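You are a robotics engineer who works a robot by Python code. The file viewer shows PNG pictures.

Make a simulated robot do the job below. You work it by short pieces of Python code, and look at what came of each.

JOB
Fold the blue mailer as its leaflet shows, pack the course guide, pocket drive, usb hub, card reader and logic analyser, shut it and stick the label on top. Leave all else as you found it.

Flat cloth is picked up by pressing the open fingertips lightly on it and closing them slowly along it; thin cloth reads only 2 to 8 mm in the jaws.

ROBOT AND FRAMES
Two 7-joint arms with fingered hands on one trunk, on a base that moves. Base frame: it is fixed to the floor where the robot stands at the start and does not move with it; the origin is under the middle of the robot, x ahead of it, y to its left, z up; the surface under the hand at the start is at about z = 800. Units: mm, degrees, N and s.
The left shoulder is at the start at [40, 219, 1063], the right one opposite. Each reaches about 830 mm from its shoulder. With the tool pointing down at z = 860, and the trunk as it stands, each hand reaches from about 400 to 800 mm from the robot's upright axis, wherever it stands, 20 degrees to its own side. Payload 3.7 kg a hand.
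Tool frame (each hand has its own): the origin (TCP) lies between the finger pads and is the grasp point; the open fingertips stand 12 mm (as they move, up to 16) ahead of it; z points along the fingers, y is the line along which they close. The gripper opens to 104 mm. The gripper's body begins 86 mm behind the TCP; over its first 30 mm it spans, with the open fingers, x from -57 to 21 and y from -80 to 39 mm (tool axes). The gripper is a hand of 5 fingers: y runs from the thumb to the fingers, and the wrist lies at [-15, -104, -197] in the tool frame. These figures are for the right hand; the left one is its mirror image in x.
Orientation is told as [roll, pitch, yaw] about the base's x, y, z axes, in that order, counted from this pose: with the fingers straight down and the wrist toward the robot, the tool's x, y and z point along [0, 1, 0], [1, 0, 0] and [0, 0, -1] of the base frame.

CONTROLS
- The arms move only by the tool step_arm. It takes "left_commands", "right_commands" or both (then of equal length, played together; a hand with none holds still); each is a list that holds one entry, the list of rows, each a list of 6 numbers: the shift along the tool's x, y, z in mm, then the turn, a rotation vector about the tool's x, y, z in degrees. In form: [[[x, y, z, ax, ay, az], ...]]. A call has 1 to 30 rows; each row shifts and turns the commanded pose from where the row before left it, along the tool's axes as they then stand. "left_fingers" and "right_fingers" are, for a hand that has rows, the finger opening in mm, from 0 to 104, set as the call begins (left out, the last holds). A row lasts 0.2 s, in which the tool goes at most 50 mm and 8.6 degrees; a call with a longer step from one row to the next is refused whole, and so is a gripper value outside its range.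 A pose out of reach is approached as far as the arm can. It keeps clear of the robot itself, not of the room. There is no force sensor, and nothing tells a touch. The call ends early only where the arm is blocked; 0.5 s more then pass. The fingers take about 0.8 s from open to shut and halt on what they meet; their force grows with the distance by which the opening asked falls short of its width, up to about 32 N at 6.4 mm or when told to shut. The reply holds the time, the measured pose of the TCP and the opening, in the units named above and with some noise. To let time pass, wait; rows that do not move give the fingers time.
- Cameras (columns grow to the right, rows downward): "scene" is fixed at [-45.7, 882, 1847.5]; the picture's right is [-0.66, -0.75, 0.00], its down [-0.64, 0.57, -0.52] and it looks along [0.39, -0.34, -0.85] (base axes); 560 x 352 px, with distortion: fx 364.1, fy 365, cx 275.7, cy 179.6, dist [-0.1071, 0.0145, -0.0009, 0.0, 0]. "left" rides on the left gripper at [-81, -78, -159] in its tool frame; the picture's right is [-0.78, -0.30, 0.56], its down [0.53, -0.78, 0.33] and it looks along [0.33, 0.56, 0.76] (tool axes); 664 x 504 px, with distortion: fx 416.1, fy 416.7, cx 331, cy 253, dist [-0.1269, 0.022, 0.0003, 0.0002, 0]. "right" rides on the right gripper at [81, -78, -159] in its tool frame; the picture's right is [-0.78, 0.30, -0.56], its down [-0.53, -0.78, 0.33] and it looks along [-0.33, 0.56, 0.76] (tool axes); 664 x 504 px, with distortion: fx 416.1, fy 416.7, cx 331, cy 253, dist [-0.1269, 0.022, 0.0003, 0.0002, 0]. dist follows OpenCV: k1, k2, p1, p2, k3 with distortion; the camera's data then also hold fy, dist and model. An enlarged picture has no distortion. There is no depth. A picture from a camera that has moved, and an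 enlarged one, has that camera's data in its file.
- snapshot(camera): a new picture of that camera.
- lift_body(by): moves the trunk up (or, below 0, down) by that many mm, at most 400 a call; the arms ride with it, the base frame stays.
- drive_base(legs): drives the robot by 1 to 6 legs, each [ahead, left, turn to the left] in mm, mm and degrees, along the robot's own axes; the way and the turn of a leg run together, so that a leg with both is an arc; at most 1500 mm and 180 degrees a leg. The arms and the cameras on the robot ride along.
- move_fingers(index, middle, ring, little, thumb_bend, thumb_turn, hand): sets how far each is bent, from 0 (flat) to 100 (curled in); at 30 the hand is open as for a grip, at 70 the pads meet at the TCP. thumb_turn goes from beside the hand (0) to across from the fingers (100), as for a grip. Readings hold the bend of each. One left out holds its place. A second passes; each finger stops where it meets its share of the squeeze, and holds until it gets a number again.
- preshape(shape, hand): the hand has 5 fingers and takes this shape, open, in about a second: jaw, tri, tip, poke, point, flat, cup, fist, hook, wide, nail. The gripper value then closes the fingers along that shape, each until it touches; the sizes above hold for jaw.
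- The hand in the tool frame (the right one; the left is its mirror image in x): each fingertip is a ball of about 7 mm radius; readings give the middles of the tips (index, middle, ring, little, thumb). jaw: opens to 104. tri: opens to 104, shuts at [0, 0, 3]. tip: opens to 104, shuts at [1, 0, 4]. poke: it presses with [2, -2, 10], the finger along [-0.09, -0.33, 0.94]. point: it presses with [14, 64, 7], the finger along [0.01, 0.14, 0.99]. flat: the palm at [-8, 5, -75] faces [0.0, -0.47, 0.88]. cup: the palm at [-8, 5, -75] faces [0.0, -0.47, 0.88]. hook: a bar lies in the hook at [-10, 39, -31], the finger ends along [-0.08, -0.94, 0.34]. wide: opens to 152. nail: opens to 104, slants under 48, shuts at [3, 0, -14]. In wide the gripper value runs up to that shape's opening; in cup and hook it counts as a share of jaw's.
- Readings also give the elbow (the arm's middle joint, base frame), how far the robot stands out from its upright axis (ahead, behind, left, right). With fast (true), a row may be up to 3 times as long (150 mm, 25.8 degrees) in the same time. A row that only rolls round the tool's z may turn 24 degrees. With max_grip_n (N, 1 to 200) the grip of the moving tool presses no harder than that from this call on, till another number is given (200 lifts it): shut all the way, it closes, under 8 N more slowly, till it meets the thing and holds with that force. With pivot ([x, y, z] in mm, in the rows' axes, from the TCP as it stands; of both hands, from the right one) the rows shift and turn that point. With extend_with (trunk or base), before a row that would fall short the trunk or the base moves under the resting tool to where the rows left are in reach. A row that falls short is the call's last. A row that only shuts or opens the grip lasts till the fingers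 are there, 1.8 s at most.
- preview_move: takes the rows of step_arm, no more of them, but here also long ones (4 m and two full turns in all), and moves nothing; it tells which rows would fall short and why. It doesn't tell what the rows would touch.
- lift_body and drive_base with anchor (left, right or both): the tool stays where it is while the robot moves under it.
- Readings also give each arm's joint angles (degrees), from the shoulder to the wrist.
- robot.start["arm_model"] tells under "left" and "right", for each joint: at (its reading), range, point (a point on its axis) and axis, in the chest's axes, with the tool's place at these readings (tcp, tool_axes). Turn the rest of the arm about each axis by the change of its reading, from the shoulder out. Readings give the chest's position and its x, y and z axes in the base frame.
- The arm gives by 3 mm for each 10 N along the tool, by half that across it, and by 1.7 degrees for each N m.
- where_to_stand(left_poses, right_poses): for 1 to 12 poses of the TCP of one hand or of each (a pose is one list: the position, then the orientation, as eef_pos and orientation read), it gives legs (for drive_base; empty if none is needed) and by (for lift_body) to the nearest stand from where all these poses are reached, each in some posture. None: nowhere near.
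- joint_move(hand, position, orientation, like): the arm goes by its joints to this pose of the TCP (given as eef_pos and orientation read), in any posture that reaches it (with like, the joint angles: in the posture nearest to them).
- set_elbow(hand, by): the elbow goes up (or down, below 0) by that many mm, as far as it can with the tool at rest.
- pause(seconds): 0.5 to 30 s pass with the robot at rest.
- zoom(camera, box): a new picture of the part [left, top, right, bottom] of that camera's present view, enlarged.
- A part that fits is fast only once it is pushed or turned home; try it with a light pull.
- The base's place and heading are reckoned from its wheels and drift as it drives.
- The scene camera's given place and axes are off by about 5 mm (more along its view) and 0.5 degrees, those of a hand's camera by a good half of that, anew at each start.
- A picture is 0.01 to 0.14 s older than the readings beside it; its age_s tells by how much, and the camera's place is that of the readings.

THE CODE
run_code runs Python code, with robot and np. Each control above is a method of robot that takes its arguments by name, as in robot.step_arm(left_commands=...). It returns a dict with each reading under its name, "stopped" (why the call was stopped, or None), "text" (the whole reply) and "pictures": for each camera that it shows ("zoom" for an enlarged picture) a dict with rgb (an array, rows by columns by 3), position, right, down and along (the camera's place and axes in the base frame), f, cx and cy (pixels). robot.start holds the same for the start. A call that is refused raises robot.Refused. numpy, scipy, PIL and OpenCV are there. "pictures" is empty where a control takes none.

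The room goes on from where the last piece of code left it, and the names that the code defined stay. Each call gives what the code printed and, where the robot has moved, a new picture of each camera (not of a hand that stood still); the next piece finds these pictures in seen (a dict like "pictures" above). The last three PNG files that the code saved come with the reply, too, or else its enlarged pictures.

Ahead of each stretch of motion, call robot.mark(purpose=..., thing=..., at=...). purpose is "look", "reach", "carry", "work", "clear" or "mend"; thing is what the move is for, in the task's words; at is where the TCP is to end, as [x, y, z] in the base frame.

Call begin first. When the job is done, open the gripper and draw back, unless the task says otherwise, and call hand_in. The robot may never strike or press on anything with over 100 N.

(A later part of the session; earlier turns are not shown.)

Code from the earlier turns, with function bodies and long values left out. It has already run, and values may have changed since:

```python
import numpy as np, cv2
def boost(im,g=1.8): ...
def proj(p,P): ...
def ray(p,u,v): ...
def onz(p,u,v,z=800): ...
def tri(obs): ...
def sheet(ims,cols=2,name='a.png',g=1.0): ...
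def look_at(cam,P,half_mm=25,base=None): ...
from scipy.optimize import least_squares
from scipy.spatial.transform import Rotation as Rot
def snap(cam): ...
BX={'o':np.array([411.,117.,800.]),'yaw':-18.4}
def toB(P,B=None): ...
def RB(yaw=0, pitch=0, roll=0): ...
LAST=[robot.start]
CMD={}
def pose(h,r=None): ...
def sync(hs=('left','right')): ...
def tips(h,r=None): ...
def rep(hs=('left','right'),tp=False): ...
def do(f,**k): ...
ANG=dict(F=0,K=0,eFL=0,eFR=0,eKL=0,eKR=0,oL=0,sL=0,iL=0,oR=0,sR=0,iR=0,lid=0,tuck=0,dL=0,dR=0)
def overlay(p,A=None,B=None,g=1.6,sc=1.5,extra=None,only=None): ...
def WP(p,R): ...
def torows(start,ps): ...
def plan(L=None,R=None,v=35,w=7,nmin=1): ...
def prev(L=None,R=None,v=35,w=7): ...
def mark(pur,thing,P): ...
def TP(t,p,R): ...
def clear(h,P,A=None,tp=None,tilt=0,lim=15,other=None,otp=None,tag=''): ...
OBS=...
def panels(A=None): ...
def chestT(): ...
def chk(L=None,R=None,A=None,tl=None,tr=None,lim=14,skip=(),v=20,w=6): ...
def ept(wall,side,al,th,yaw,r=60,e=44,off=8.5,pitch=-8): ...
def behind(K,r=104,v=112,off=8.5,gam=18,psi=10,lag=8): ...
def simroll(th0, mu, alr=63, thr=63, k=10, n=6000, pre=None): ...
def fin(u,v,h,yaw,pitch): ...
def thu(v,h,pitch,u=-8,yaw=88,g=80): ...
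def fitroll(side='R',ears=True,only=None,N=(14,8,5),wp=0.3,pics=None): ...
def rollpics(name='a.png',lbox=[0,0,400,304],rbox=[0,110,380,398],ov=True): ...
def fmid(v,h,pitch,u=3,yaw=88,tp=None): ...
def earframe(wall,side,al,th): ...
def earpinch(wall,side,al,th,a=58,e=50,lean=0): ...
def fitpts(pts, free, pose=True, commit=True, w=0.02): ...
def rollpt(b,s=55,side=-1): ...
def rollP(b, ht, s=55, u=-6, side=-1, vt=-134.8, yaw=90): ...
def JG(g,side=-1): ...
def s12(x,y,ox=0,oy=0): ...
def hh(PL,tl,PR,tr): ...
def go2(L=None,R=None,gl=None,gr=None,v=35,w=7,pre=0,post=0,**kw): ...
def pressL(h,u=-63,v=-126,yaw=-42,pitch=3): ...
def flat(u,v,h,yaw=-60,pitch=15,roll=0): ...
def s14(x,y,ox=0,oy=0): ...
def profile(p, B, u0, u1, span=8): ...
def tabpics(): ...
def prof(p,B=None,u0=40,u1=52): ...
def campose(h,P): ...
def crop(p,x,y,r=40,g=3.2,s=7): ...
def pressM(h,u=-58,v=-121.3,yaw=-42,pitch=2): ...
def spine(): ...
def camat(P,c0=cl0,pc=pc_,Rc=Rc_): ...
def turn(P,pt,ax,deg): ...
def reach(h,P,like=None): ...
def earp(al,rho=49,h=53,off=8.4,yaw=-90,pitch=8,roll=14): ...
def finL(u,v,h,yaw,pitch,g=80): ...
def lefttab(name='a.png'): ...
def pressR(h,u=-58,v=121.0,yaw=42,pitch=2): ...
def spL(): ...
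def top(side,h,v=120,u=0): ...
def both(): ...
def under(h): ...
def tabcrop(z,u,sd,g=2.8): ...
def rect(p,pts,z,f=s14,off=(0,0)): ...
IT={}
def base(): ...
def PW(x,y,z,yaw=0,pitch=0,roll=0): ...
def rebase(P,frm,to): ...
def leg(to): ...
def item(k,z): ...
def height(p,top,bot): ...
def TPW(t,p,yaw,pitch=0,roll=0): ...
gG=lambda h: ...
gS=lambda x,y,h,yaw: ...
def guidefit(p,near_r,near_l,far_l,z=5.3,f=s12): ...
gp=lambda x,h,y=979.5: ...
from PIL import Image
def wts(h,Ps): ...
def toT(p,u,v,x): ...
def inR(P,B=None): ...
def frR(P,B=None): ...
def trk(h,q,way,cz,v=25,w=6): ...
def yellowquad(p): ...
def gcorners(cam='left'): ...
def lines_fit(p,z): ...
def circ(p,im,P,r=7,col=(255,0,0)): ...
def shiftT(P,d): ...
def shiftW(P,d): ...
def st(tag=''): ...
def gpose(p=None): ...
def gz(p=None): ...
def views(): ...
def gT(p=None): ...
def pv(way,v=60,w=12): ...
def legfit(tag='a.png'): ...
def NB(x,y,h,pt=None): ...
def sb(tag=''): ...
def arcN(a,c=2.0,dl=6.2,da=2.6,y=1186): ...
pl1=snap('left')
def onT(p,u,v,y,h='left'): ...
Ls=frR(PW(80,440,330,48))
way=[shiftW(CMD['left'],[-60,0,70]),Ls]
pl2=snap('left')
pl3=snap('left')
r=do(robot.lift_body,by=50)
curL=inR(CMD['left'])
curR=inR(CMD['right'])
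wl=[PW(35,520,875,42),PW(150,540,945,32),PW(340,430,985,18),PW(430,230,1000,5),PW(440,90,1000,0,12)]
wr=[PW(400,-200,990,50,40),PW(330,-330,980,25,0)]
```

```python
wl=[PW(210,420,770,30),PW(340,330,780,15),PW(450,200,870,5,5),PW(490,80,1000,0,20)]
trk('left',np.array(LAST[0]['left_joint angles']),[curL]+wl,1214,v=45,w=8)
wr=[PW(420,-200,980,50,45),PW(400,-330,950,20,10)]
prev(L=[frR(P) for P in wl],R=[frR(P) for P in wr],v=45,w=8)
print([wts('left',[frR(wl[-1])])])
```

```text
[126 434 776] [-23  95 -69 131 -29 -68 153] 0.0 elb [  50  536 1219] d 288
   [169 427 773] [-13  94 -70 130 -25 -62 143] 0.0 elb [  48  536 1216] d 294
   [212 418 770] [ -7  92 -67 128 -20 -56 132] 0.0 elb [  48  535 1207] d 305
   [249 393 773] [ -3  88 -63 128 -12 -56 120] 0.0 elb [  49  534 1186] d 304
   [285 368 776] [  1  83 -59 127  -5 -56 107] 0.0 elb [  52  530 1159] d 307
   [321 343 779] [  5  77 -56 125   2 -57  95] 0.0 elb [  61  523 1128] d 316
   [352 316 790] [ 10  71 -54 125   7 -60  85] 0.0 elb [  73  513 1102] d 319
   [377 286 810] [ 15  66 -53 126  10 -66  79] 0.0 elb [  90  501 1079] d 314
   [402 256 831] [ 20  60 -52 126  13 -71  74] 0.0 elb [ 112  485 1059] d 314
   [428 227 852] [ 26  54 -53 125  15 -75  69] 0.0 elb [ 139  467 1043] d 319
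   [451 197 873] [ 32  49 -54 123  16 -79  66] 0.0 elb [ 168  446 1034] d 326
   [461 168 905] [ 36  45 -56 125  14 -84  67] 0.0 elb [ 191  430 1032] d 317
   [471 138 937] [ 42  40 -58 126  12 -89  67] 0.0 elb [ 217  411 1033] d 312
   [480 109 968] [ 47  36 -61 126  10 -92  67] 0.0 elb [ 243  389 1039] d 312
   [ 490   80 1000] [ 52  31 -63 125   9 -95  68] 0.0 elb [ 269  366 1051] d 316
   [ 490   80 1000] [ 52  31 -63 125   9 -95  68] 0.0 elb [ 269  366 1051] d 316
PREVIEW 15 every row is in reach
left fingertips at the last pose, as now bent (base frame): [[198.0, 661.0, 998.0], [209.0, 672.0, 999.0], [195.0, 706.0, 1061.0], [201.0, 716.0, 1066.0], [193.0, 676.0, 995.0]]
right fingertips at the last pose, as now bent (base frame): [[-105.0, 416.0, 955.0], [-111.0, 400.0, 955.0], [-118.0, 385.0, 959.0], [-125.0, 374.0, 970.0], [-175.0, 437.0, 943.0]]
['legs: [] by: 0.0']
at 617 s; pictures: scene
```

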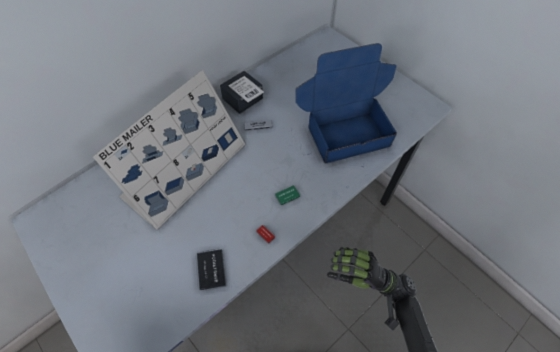

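```python
S2=(np.array([-305,640,0.]),-40.)
mark('carry','course guide',rebase(CMD['left'],base(),S2))
r=do(robot.drive_base,legs=[leg(S2)]); sync(); print(r['stopped'],base())
wl=[PW(205,405,772,30),PW(325,312,785,15),PW(440,180,875,5,5),PW(460,60,995,0,20)]
wl=[frR(P) for P in wl]; wr_=[frR(P) for P in wr]; print([P[0].round().tolist() for P in wl+wr_])
prev(L=wl,R=wr_,v=40,w=8)
```

```text
None (array([-307.9,  632.5,    0. ]), -40.4)
[[111.0, 808.0, 772.0], [142.0, 659.0, 785.0], [144.0, 484.0, 875.0], [81.0, 380.0, 995.0], [-118.0, 208.0, 980.0], [-217.0, 122.0, 950.0]]
PREVIEW 17 every row is in reach
left fingertips at the last pose, as now bent (base frame): [[78.0, 369.0, 991.0], [89.0, 381.0, 992.0], [76.0, 414.0, 1054.0], [82.0, 425.0, 1059.0], [73.0, 384.0, 988.0]]
right fingertips at the last pose, as now bent (base frame): [[-181.0, 114.0, 953.0], [-187.0, 98.0, 953.0], [-193.0, 82.0, 957.0], [-201.0, 71.0, 967.0], [-252.0, 134.0, 941.0]]
at 619 s; pictures: scene, right, left
```

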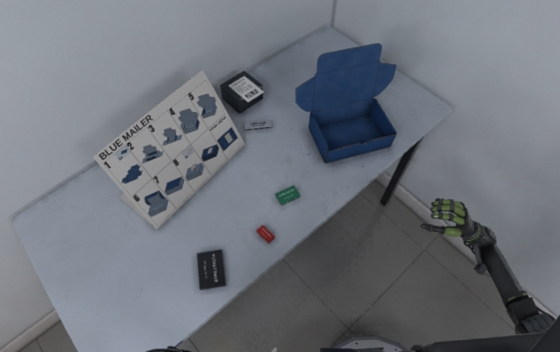

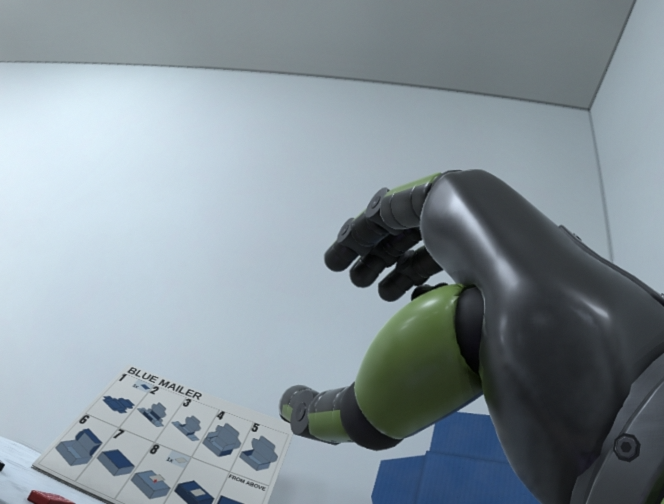

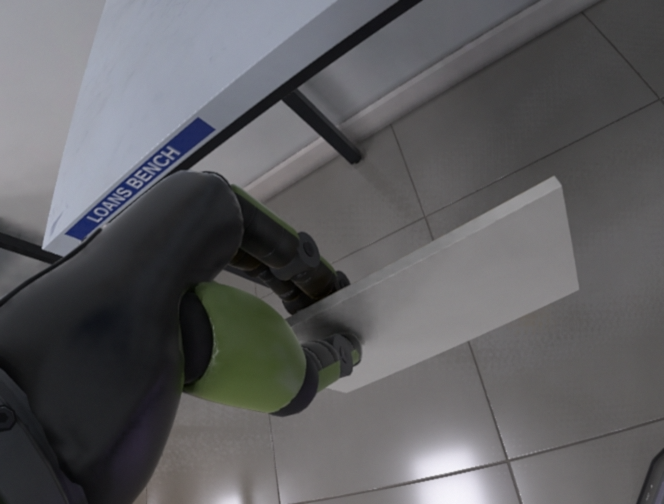

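```python
wr_=[frR(P) for P in [PW(425,-200,975,72,45),PW(410,-300,960,62,10)]]
mark('carry','course guide',wl[-1])
ok=go2(L=wl,R=wr_,v=40,w=8); rep(); st()
SB=(np.array([-52,347,0.]),-25.)
if ok:
    mark('carry','course guide',rebase(CMD['left'],base(),SB))
    r=do(robot.drive_base,legs=[leg(SB)]); sync(); print(r['stopped'],base()); rep()
```

```text
t 623.8 stopped None chest [-305.7, 632.0, 1213.6]
left B [-384.7   80.5  191.5] err [-0.7 -3.8 -1.8] 0.2 gap 0.2 q [  39   20  -54  129   -3 -102   56] elbow [ 79 717 985]
right B [-527.1 -251.7  156.9] err [ 0.  -1.9 -1.4] 0.4 gap 58.8 q [ 10  73 -12 108 108 -59 -49] elbow [-584  191 1124]
 t 623.8 tcp [ 79.  376.9 993.2] err [-2.3 -3.2 -1.8] ori [-0.1, -19.9, -40.5] gap 0.2 
    tipz [ 990.9  991.8 1053.8 1058.2  987.4] tipsT [[-9.6, 4.8, 4.2], [7.5, 4.8, 3.2], [24.5, -4.1, -66.0], [37.0, -4.9, -71.0], [-0.8, -9.8, 2.6]]
None (array([-46.8, 342.9,   0. ]), -24.6)
t 627.0 stopped None chest [-45.1, 344.1, 1213.0]
left B [-25.1  57.9 192.4] err [0. 0. 0.] 0.0 gap 0.2 q [  39   20  -54  128   -3 -102   56] elbow [305 528 985]
right B [ -71.8 -302.5  158.3] err [0. 0. 0.] 0.0 gap 58.8 q [ 11  73 -12 108 107 -60 -49] elbow [-192 -160 1120]
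at 627 s; pictures: scene, right, left
```

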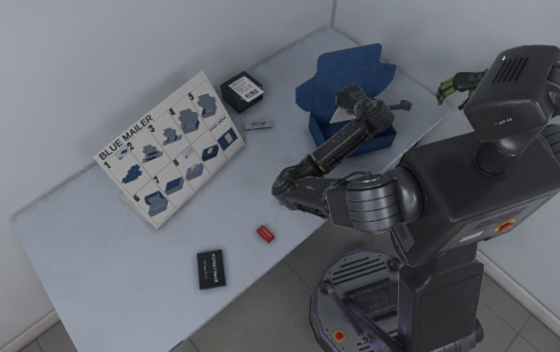

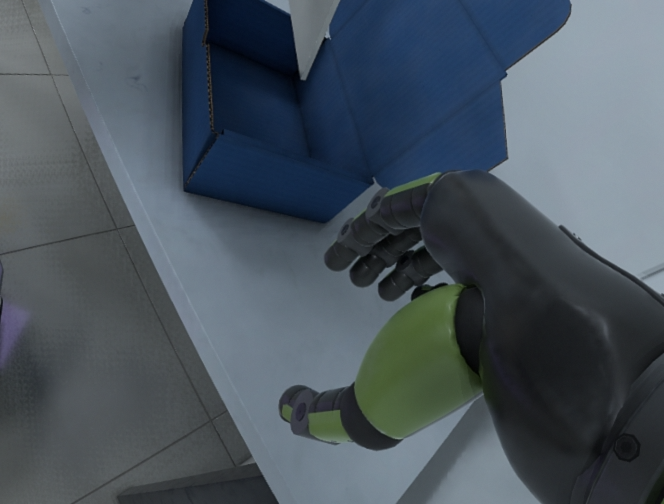

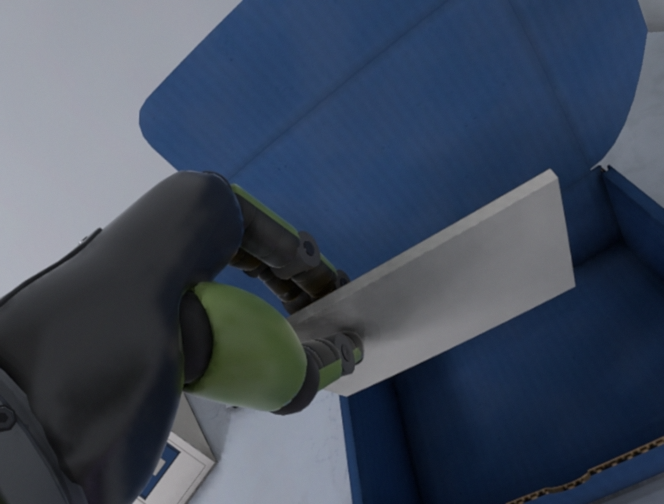

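```python
print(BX,ANG)
pl=snap('left'); pr=snap('right')
sheet([overlay(pl,sc=1.4),overlay(pr,sc=1.4)],2,'a.png')
```

```text
{'o': array([393.20239828, 140.83375322, 801.7       ]), 'yaw': np.float64(-25.104759229291204)} {'F': 86, 'K': 86, 'eFL': 90, 'eFR': 90, 'eKL': 90, 'eKR': 90, 'oL': 90, 'sL': 90, 'iL': 90, 'oR': 90, 'sR': 90, 'iR': 90, 'lid': np.float64(-3.209290332086758), 'tuck': -3, 'dL': np.float64(1.1995386785463562), 'dR': np.float64(-1.4065827842068), 'bz': 0, 'bp': 0, 'br': 0}
at 627 s; pictures: a.png
```

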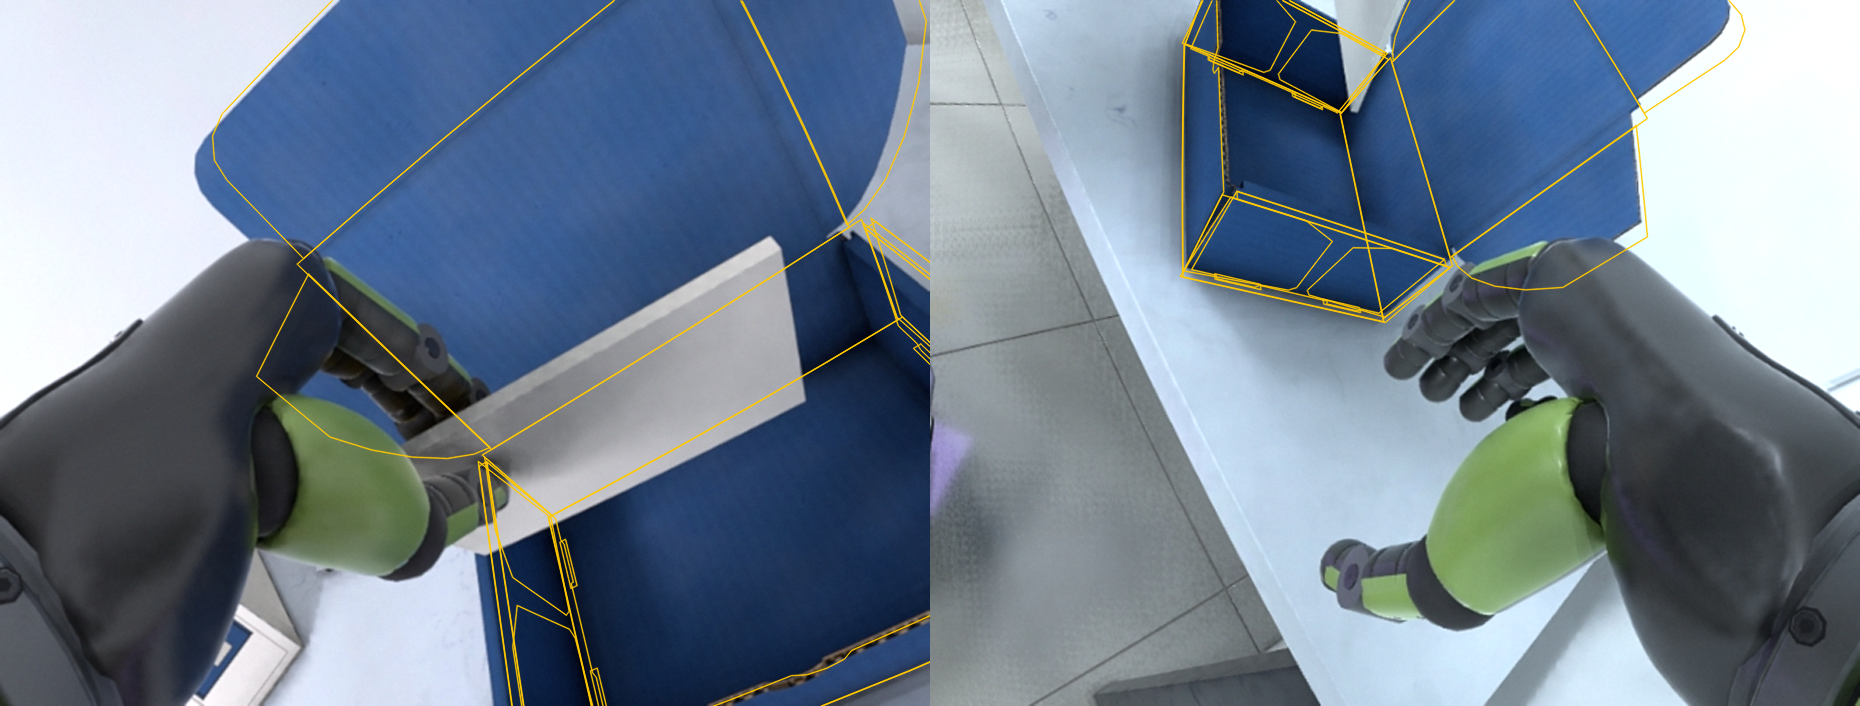

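```python
PP=panels()
for k,Q in PP.items():
    if k.startswith('slot') or k.startswith('e'): continue
    print(k,[ (i,*np.round(q).astype(int).tolist()) for i,q in enumerate(Q)])
Image.fromarray(cv2.resize(boost(pr['rgb'],2.0)[0:260,150:600],None,fx=3,fy=3,interpolation=cv2.INTER_CUBIC)).save('a.png')
Image.fromarray(cv2.resize(boost(pl['rgb'],2.0),None,fx=2,fy=2,interpolation=cv2.INTER_CUBIC)).save('b.png')
```

```text
base [(0, -82, -126, 1), (1, 82, -126, 1), (2, 82, 126, 1), (3, -82, 126, 1)]
F [(0, -82, -123, 1), (1, -87, -123, 80), (2, -87, -11, 80), (3, -86, -7, 72), (4, -86, 0, 69), (5, -86, 7, 72), (6, -87, 11, 80), (7, -87, 123, 80), (8, -82, 123, 1)]
K [(0, 82, -123, 1), (1, 87, -123, 80), (2, 87, 123, 80), (3, 82, 123, 1)]
lid [(0, 87, -115, 80), (1, 107, -115, 238), (2, 107, 115, 238), (3, 87, 115, 80)]
tuck [(0, 107, -111, 238), (1, 116, -111, 288), (2, 118, -108, 298), (3, 119, -100, 306), (4, 120, -89, 309), (5, 120, 89, 309), (6, 119, 100, 306), (7, 118, 108, 298), (8, 116, 111, 288), (9, 107, 111, 238)]
dL [(0, 87, 115, 82), (1, 87, 126, 84), (2, 88, 141, 92), (3, 90, 157, 106), (4, 92, 171, 126), (5, 94, 184, 150), (6, 102, 184, 207), (7, 106, 115, 230)]
dR [(0, 87, -115, 82), (1, 88, -126, 84), (2, 89, -141, 91), (3, 91, -157, 106), (4, 94, -171, 126), (5, 98, -184, 149), (6, 105, -184, 206), (7, 106, -115, 230)]
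oL [(0, -83, 126, 1), (1, -83, 126, 80), (2, 83, 126, 80), (3, 83, 126, 1)]
sL [(0, -79, 126, 80), (1, -79, 120, 80), (2, 79, 120, 80), (3, 79, 126, 80)]
iL [(0, -79, 120, 80), (1, -76, 120, 3), (2, -60, 120, 3), (3, -58, 120, 0), (4, -30, 120, 0), (5, -28, 120, 3), (6, 28, 120, 3), (7, 30, 120, 0), (8, 58, 120, 0), (9, 60, 120, 3), (10, 76, 120, 3), (11, 79, 120, 80)]
oR [(0, -83, -126, 1), (1, -83, -126, 80), (2, 83, -126, 80), (3, 83, -126, 1)]
sR [(0, -79, -126, 80), (1, -79, -120, 80), (2, 79, -120, 80), (3, 79, -126, 80)]
iR [(0, -79, -120, 80), (1, -76, -120, 3), (2, -60, -120, 3), (3, -58, -120, 0), (4, -30, -120, 0), (5, -28, -120, 3), (6, 28, -120, 3), (7, 30, -120, 0), (8, 58, -120, 0), (9, 60, -120, 3), (10, 76, -120, 3), (11, 79, -120, 80)]
at 627 s; pictures: a.png, b.png
```

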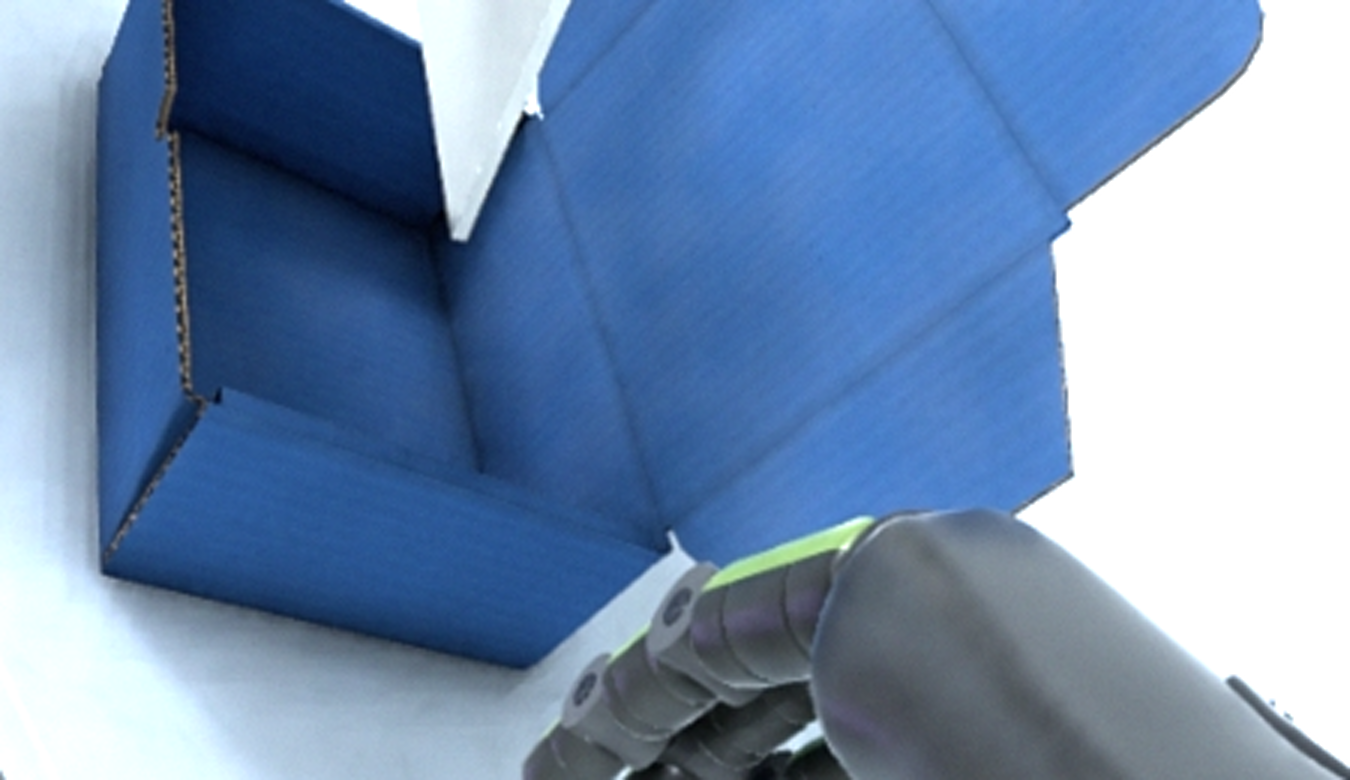

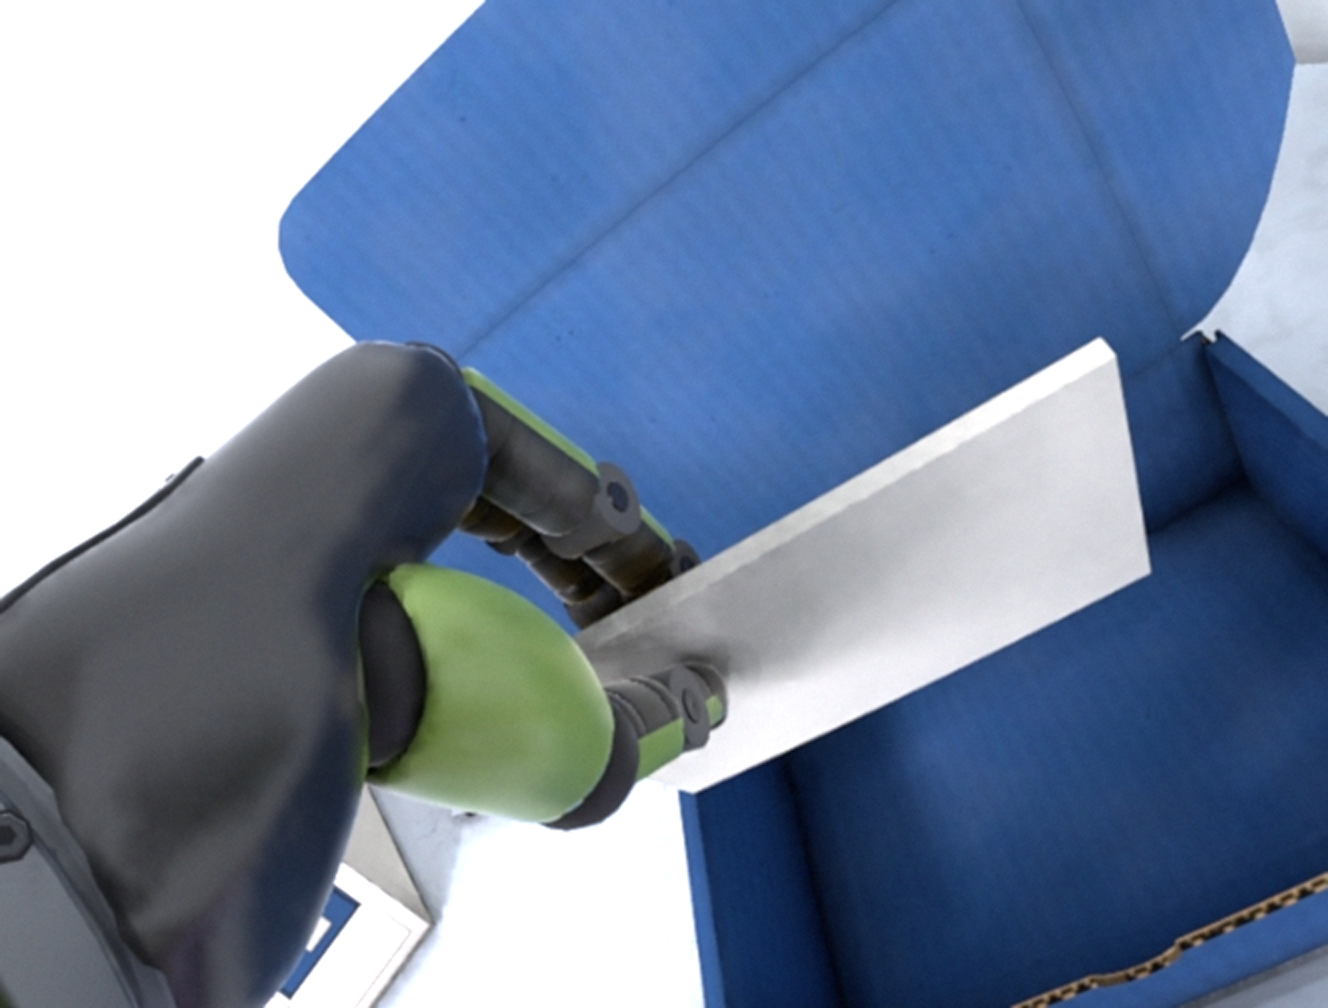

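```python
r3=lambda u,v:(150+(u+.5)/3-.5,(v+.5)/3-.5); l2=lambda u,v:((u+.5)/2-.5,(v+.5)/2-.5)
B_old=dict(BX)
fitpts([(pr,'oR',0,r3(103,573)),(pr,'oR',3,r3(524,667)),(pr,'F',1,r3(195,398)),(pr,'oL',0,r3(100,80)),(pr,'lid',1,r3(1069,225)),(pr,'lid',0,r3(668,530)),(pr,'lid',3,r3(541,118)),(pr,'dR',6,r3(1073,475)),
        (pl,'lid',0,l2(1182,340)),(pl,'F',2,l2(1178,942)),(pl,'F',6,l2(1095,980))],['F','K','lid','dR'])
X,e=tri([(pl,*l2(1151,573)),(pr,*r3(452,240))]); t,R=pose('left'); print('corner B',toB(X).round(1),'tool',(R.T@(X-t)).round(1),e)
obj=np.array([[0,0,0],[0,0,104],[148,0,104],[0,5,0.]]); uv=np.array([l2(1116,355),l2(1151,573),l2(694,793),l2(1101,337)])
def rs(x):
    Q=(obj@Rot.from_rotvec(x[3:]).as_matrix().T+x[:3]); Xw=Q@R.T+t
    pin=Rot.from_rotvec(x[3:]).as_matrix().T@(np.array([0,-2.5,3.5])-x[:3])
    return np.r_[(proj(pl,Xw)-uv).ravel(),(pin[1]-2.5)*1.0,(proj(pr,Xw[1])[0]-r3(452,240))*0.3]
s=least_squares(rs,[-105,-5,-22,0,0,0]); RG=Rot.from_rotvec(s.x[3:]).as_matrix(); GQ=np.array([[0,2.5,0],[0,2.5,104],[148,2.5,104],[148,2.5,0]])@RG.T+s.x[:3]
print(s.fun.round(1),np.degrees(s.x[3:]).round(1),GQ.round(1))
sheet([overlay(pl,sc=1.2),overlay(pr,sc=1.2)],2,'a.png')
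```

```text
res mm [0.7 2.9 3.8 1.7 0.7 1.  1.8 0.3 1.8 0.6 1.3] [401.  148.2 -24.6] {'F': 83.8, 'K': 86.8, 'lid': -2.1, 'dR': -1.4}
corner B [-12.8 -52.8 108.3] tool [-100.8  -13.4   84.8] [np.float64(1.4060425898741766), np.float64(1.4060425898743985)]
[ 0.1  0.1 -0.1  0.1  0.1 -0.3 -0.2 -0.3  0.5 -0.9  0.7] [4.  4.3 1.6] [[-1.087e+02 -4.400e+00 -1.580e+01]
 [-1.008e+02 -1.160e+01  8.760e+01]
 [ 4.670e+01 -7.100e+00  7.670e+01]
 [ 3.890e+01  1.000e-01 -2.670e+01]]
at 627 s; pictures: a.png
```

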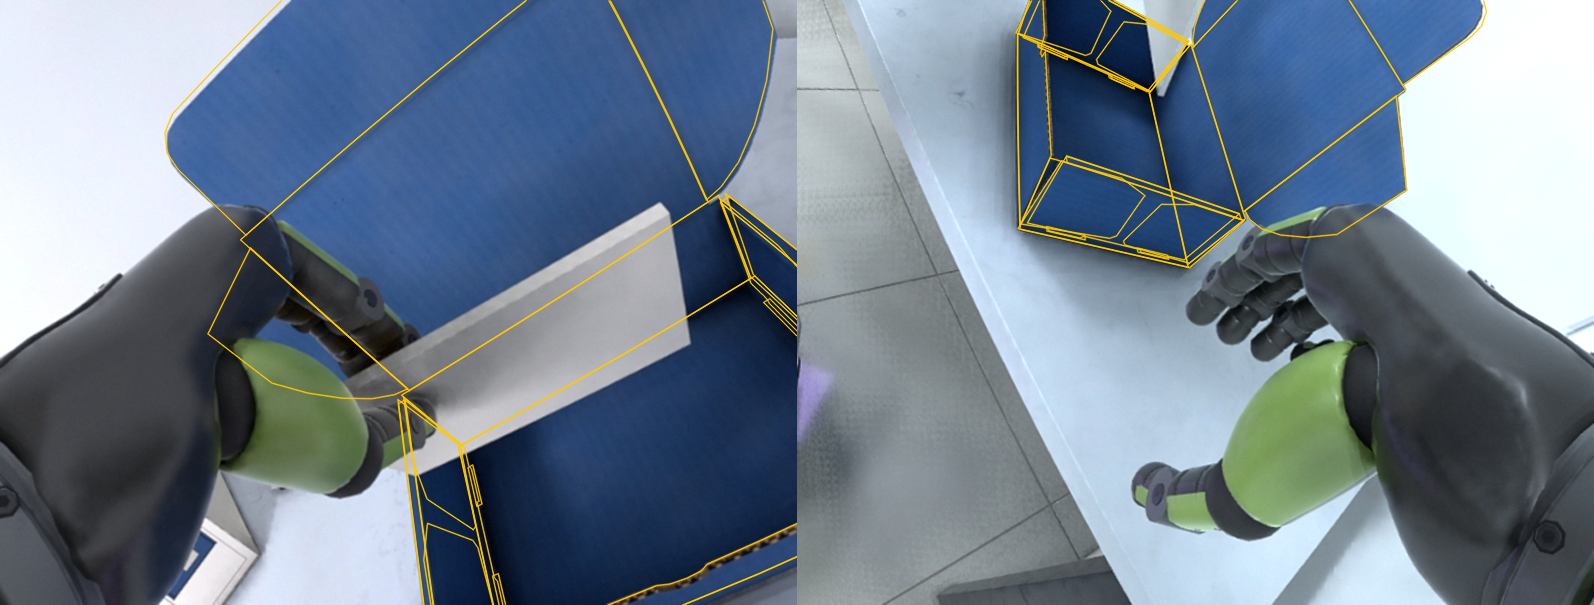

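```python
GB=GQ[1:3].mean(0); TRI0=np.array(LAST[0]['left_fingertips']); 
def TRI(g): return np.array([[-7.5,g/2+7,4],[8.6,g/2+7,4],[25,-7,-56],[37,-8,-62],[0,-g/2-7,2.7]])
def GP(u,v,h,p): return TP(GB,(u,v,h),RB(0,p)@RG.T)
P1=GP(40,0,75,28); P2=GP(55,0,14,31); P3=GP(55,0,3.6,31)
vT=toB(P3[0])[1]; print(toB(P3[0]))
TH=TRI(64)[4]
Q1=TP(TH,(-44,vT,33),RB(0,12)); Q2=TP(TH,(-59,vT,22),RB(0,2))
for n,P,tp in(('P1',P1,TRI0),('P3',P3,TRI0),('P3open',P3,TRI(64)),('Q1',Q1,TRI(64)),('Q2',Q2,TRI(64))): clear('left',P,tp=tp,lim=25,tag=n)
prev(L=[P1,P2,P3,Q1,Q2,shiftW(Q2,[0,0,110])],v=25)
```

```text
[15.99022127 33.28840987 73.90137939]
P1 left [5, 33, 147] 
P3 left [16, 33, 74] 
P3open left [16, 33, 74] 
Q1 left [-6, 33, 44] base:thumbtip 23; F:thumb 18
Q2 left [-20, 33, 26] base:thumbtip 12; F:thumb 5; table:thumbtip 15
PREVIEW 15 every row is in reach
left fingertips at the last pose, as now bent (base frame): [[396.0, 177.0, 934.0], [404.0, 194.0, 935.0], [400.0, 213.0, 1003.0], [404.0, 224.0, 1008.0], [386.0, 191.0, 934.0]]
at 627 s; pictures: scene
```

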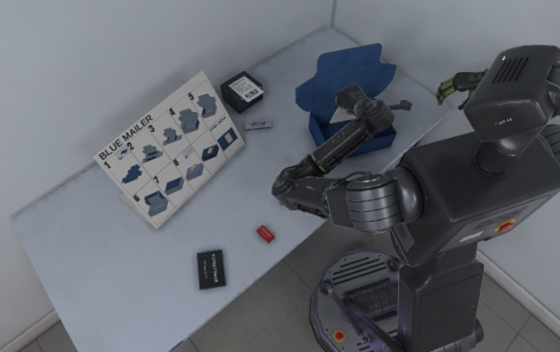

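```python
mark('carry','course guide',P3)
go2(L=[P1,P2],v=25); go2(L=[P3],v=6); rep(('left',))
pl=snap('left'); pr=snap('right'); sheet([overlay(pl,sc=1.2,g=2),overlay(pr,sc=1.2,g=2)],2,'a.png')
```

```text
t 629.7 stopped None chest [-45.6, 345.9, 1214.1]
left B [16.5 34.3 75.1] err [0.5 1.  1.2] 0.2 gap 0.4 q [ 26  24 -64 109 -33 -69  78] elbow [255 574 952]
at 630 s; pictures: scene, left, a.png
```

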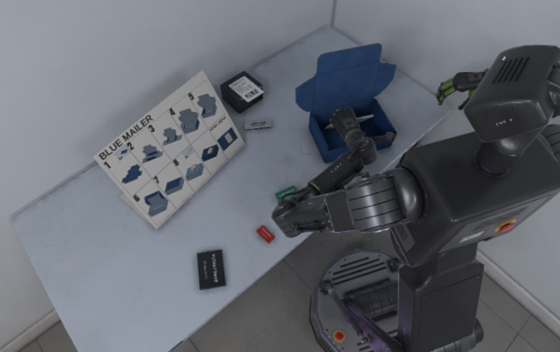

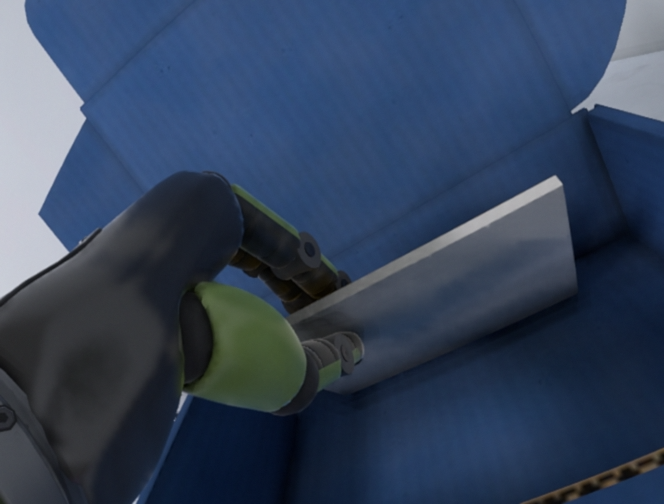

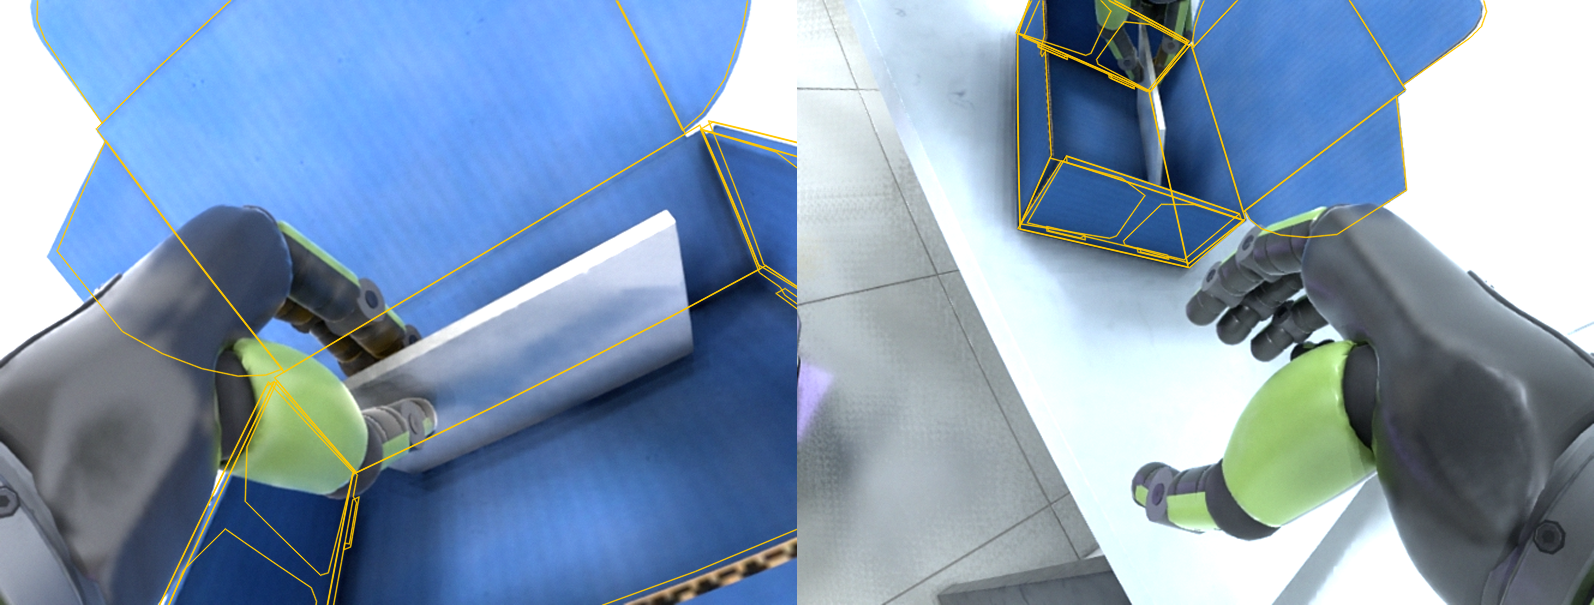

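```python
Q1=TP(TH,(-42,vT,36),RB(0,12)); Q2=TP(TH,(-58,vT,22),RB(0,-2))
mark('clear','course guide',Q2)
go2(L=[shiftW(P3,[0,0,-2])],v=6)
go2(L=[CMD['left']],gl=26,post=1)
go2(L=[Q1,Q2],gl=62,v=8,w=5,pre=1); rep(('left',))
```

```text
t 634.5 stopped None chest [-45.5, 343.6, 1212.4]
left B [-19.   33.9  23.5] err [-0.   0.6  0.2] 0.1 gap 64.4 q [ 34  18 -56 102   9 -87  57] elbow [280 527 964]
at 635 s; pictures: scene, left
```

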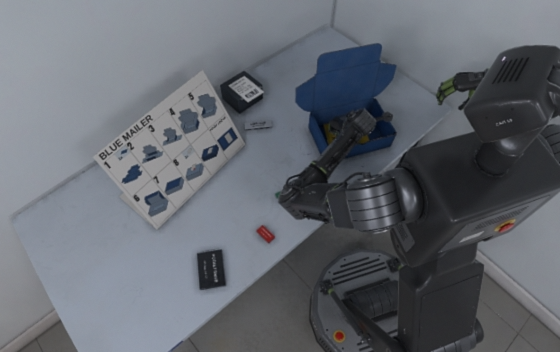

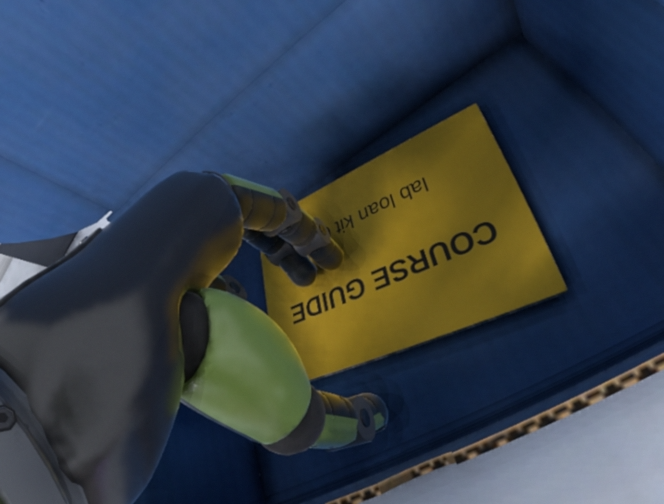

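```python
pl=snap('left'); print([toB(onz(pl,u,v,801.7+7.4)).round(1)[:2].tolist() for u,v in[(476,103),(567,291)]])
DR=np.array([6,7.]); print({k:v for k,v in IT.items()}, list(OBS))
ZT=801.7
hov=PW(335+DR[0],816.5+DR[1],ZT+50,58.7)
way=[WP((-8,36,70),RB(0,0)),WP((-20,70,122),RB(6,0)),frR(PW(450,300,915,35)),frR(PW(320,520,885,66)),hov]
chk(L=way,tl=TRI(94),lim=20); prev(L=way,v=45,w=8)
```

```text
[[52.3, -76.1], [-50.7, -58.4]]
{'guide': (array([294.78572672, 976.26581327]), np.float64(-1.4811164155911904), 148, 104.5), 'drive': (array([335. , 816.5]), -31.3, 108.5, 72.5), 'reader': (array([367.99774772, 476.4842743 ]), np.float64(76.10543470172092), np.float64(69.60388673922824), np.float64(43.68189606041817)), 'logic': (array([312.40354896, 619.09179346]), np.float64(3.3039298436828233), np.float64(55.511806850080525), np.float64(27.56810062778774)), 'hub': (array([657.31384284, 356.77021993]), np.float64(55.0384262155215), np.float64(100.0010035964884), np.float64(28.375340829922497)), 'label': (array([783.82769156, 306.68802336]), np.float64(-0.08123950911920019), np.float64(115.82854328849179), np.float64(77.64060466701065))} ['leaflet', 'hub', 'dispTop', 'dispFront', 'dispRight', 'label', 'reader', 'wallR']
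rows 39 {('left', 'F'): (3, 'thumb', 0)}
left max err 0.0 end q [44, 114, -101, 121, 26, -52, 134] elbow [132.0, 829.0, 1291.0] min y elbow/wrist 524 241 min z elbow 977
    q4 104.0 125.0 q6 -97.0 -52.0
PREVIEW 18 every row is in reach
left fingertips at the last pose, as now bent (base frame): [[367.0, 853.0, 848.0], [352.0, 861.0, 848.0], [315.0, 831.0, 907.0], [305.0, 836.0, 914.0], [320.0, 791.0, 849.0]]
at 635 s; pictures: scene
```

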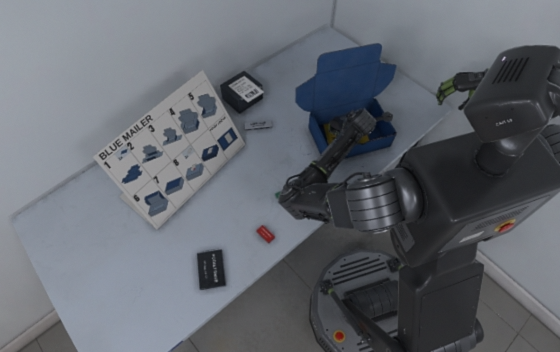

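```python
back=[hov,frR(PW(320,520,885,66)),frR(PW(450,300,915,35)),WP((-10,60,122),RB(6,0)),WP((8,-15,100),RB(0,0)),WP((8,-18,20),RB(0,0))]
print(pv(way+[shiftW(hov,[0,0,-39])]+back,v=70,w=12))
r=robot.preview_move(left_commands=[torows(CMD['left'],plan(L=way,v=45,w=8)['left'])]); print(r['text'])
```

```text
every row is in reach
every row is in reach
left fingertips at the last pose, as now bent (base frame): [[367.0, 853.0, 848.0], [352.0, 861.0, 848.0], [315.0, 831.0, 907.0], [305.0, 836.0, 914.0], [320.0, 791.0, 849.0]]
at 635 s; pictures: scene
```

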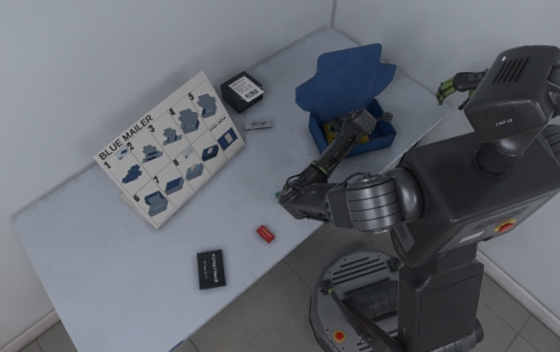

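```python
hov=PW(335+DR[0],816.5+DR[1],ZT+58,58.7); way[-1]=hov
mark('reach','pocket drive',shiftW(hov,[0,0,-47]))
go2(L=way,v=42,w=8); rep(('left',))
pl=snap('left'); z=look_at('left',np.r_[hov[0][:2],ZT+8],70); im=boost(z['rgb'],1.8).copy()
for X in item('drive',11): cv2.circle(im,tuple(proj(z,X+np.r_[DR,0])[0].round().astype(int).tolist()),3,(255,0,0),-1)
Image.fromarray(im).save('a.png')
```

```text
t 639.4 stopped None chest [-47.5, 347.8, 1212.0]
left B [-334.6  589.3   58.6] err [ 0.6 -0.1  0.6] 0.3 gap 64.4 q [-50  32  50 123  20 -83  68] elbow [ -19  777 1034]
at 639 s; pictures: scene, left, a.png
```

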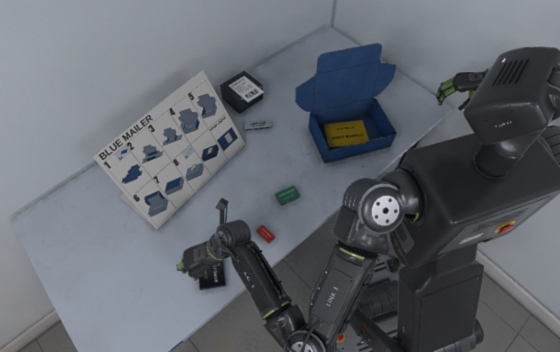

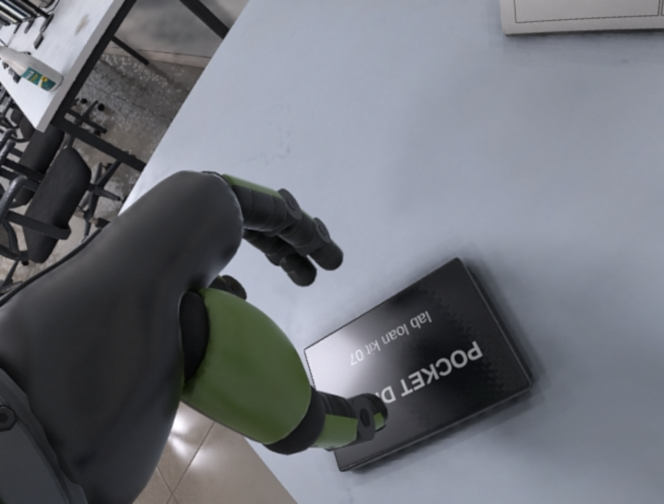

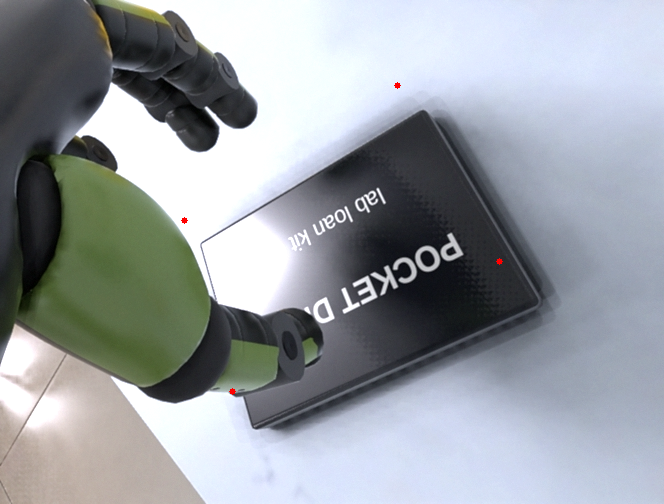

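```python
def rectfit(Q):
    Q=np.array(Q)[:,:2]; c=Q.mean(0); e=[Q[(i+1)%4]-Q[i] for i in range(4)]; a=(e[0]-e[2])/2; b=(e[1]-e[3])/2
    if np.linalg.norm(a)<np.linalg.norm(b): a,b=b,a
    an=np.degrees(np.arctan2(a[1],a[0])); an=(an+90)%180-90
    return c.round(1),round(an,1),round(np.linalg.norm(a),1),round(np.linalg.norm(b),1)
for zz in(11,13): print(rectfit([onz(z,u,v,ZT+zz) for u,v in[(426,109),(541,304),(254,429),(200,242)]]))
X=onz(z,254,429,ZT+11); print([(d,proj(z,X-[0,0,d])[0].round()) for d in(0,9,11,13)])
z2=look_at('left',X,14); Image.fromarray(boost(z2['rgb'],2.2)).save('a.png'); print([(d,proj(z2,X-[0,0,d])[0].round()) for d in(0,9,11,13)])
```

```text
(array([337.2, 808.7]), np.float64(-32.1), np.float64(108.3), np.float64(73.5))
(array([337.5, 807.7]), np.float64(-32.1), np.float64(107.3), np.float64(72.8))
[(0, array([254., 429.])), (9, array([267., 427.])), (11, array([270., 427.])), (13, array([273., 426.]))]
[(0, array([327., 301.])), (9, array([376., 293.])), (11, array([387., 291.])), (13, array([397., 290.]))]
at 639 s; pictures: a.png
```

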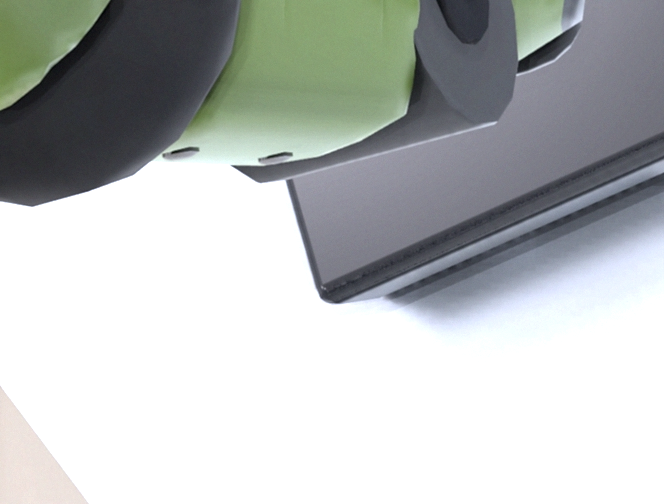

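```python
Gd=PW(337.8,809.8,ZT+11.6,57.9,0.8)
mark('reach','pocket drive',Gd)
go2(L=[shiftW(Gd,[0,0,24]),Gd],gl=94,v=11,max_grip_n=18); p=pose('left')[0]; print((p-Gd[0]).round(1),(tips('left')[:,2]-ZT).round(1))
go2(L=[Gd],gl=60,post=4); print(LAST[0]['left_finger_gap'],(tips('left')[:,2]-ZT).round(1),LAST[0]['left_fingertips'])
pa=snap('left')
mark('carry','pocket drive',WP((8,-18,20),RB(0,0)))
go2(L=[shiftW(Gd,[0,0,25])],v=12); print(LAST[0]['left_finger_gap'],LAST[0]['left_fingertips'])
pb=snap('left'); sheet([pa['rgb'],pb['rgb']],2,'a.png',1.5)
```

```text
[-1.5  1.4  0.4] [ 6.6  9.  66.8 74.   8.9]
69.9 [ 8.6  8.6 76.2 81.7  8.4] [[-8.4, 41.1, 4.0], [8.5, 41.3, 4.0], [25.4, -5.8, -64.2], [36.7, -6.2, -69.7], [0.2, -44.0, 3.0]]
70.0 [[-8.7, 39.9, 4.1], [8.5, 41.3, 4.0], [24.4, -4.7, -64.1], [37.0, -5.9, -70.3], [0.2, -44.0, 3.0]]
at 645 s; pictures: scene, left, a.png
```

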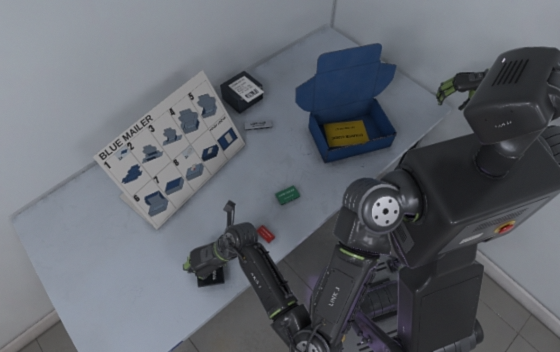

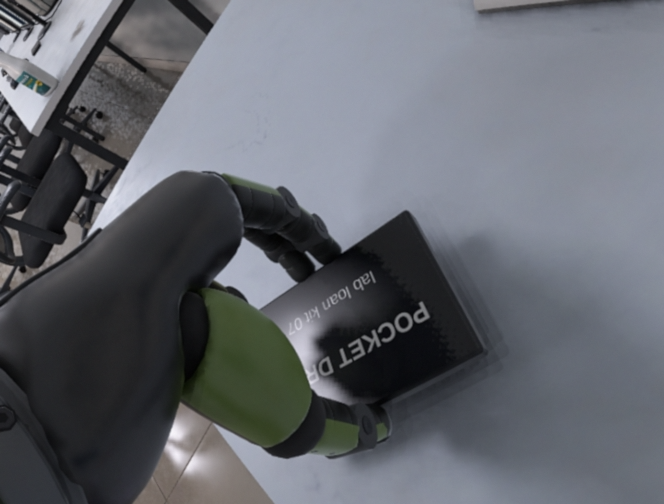

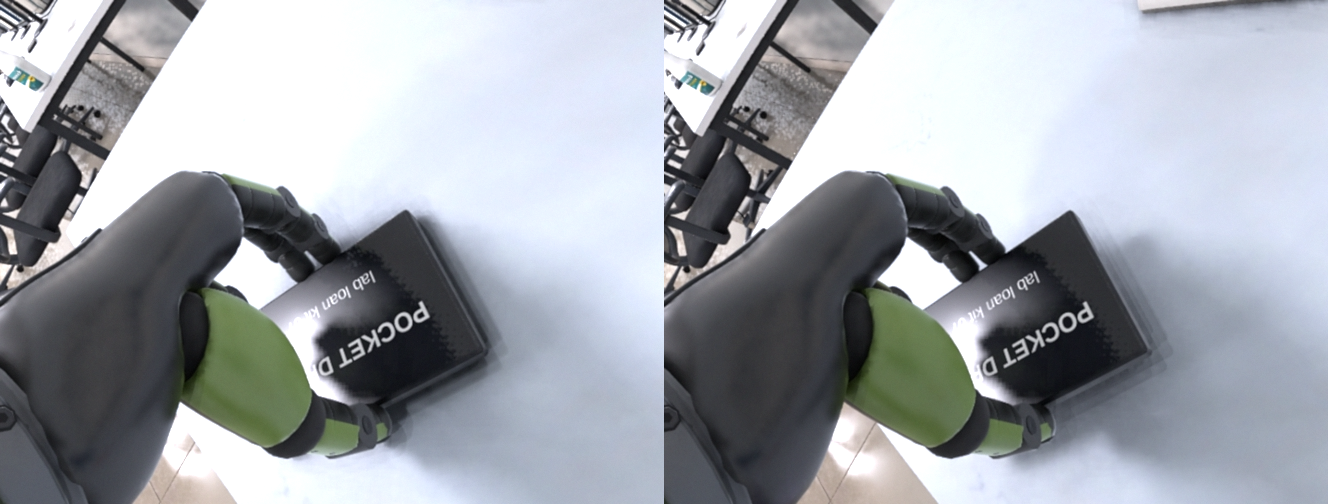

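```python
Pd=WP((10,-14,20.5),RB(-4,0.8))
back=[frR(PW(320,515,852,64)),frR(PW(445,310,895,34)),WP((-8,150,120),RB(14,0.8)),WP((6,20,116),RB(-2,0.8)),WP((10,-12,75),RB(-4,0.8)),shiftW(Pd,[0,0,12])]
chk(L=back,tl=TRI(70),lim=18); print(pv(back,v=35,w=7))
go2(L=back,v=33,w=7); rep(('left',)); print(LAST[0]['left_fingertips'])
pc=snap('left'); sheet([pb['rgb'],pc['rgb']],2,'a.png',1.5)
```

```text
rows 41 {('left', 'lid'): (11, 'middle', 40), ('left', 'K'): (11, 'middle', 40)}
left max err 0.0 end q [59, 17, -85, 93, 23, -76, 77] elbow [350.0, 486.0, 1055.0] min y elbow/wrist 486 196 min z elbow 930
    q4 93.0 123.0 q6 -102.0 -76.0
every row is in reach
t 650.7 stopped None chest [-44.8, 344.0, 1213.0]
left B [  8.5 -13.2  30.9] err [-1.5  0.8 -1.6] 0.3 gap 68.5 q [ 36   9 -56  94   5 -83  52] elbow [272 479 965]
[[-8.3, 40.4, 4.2], [9.2, 40.3, 3.7], [24.0, -4.3, -66.4], [37.0, -5.9, -70.3], [0.2, -44.0, 3.0]]
at 651 s; pictures: scene, left, a.png
```

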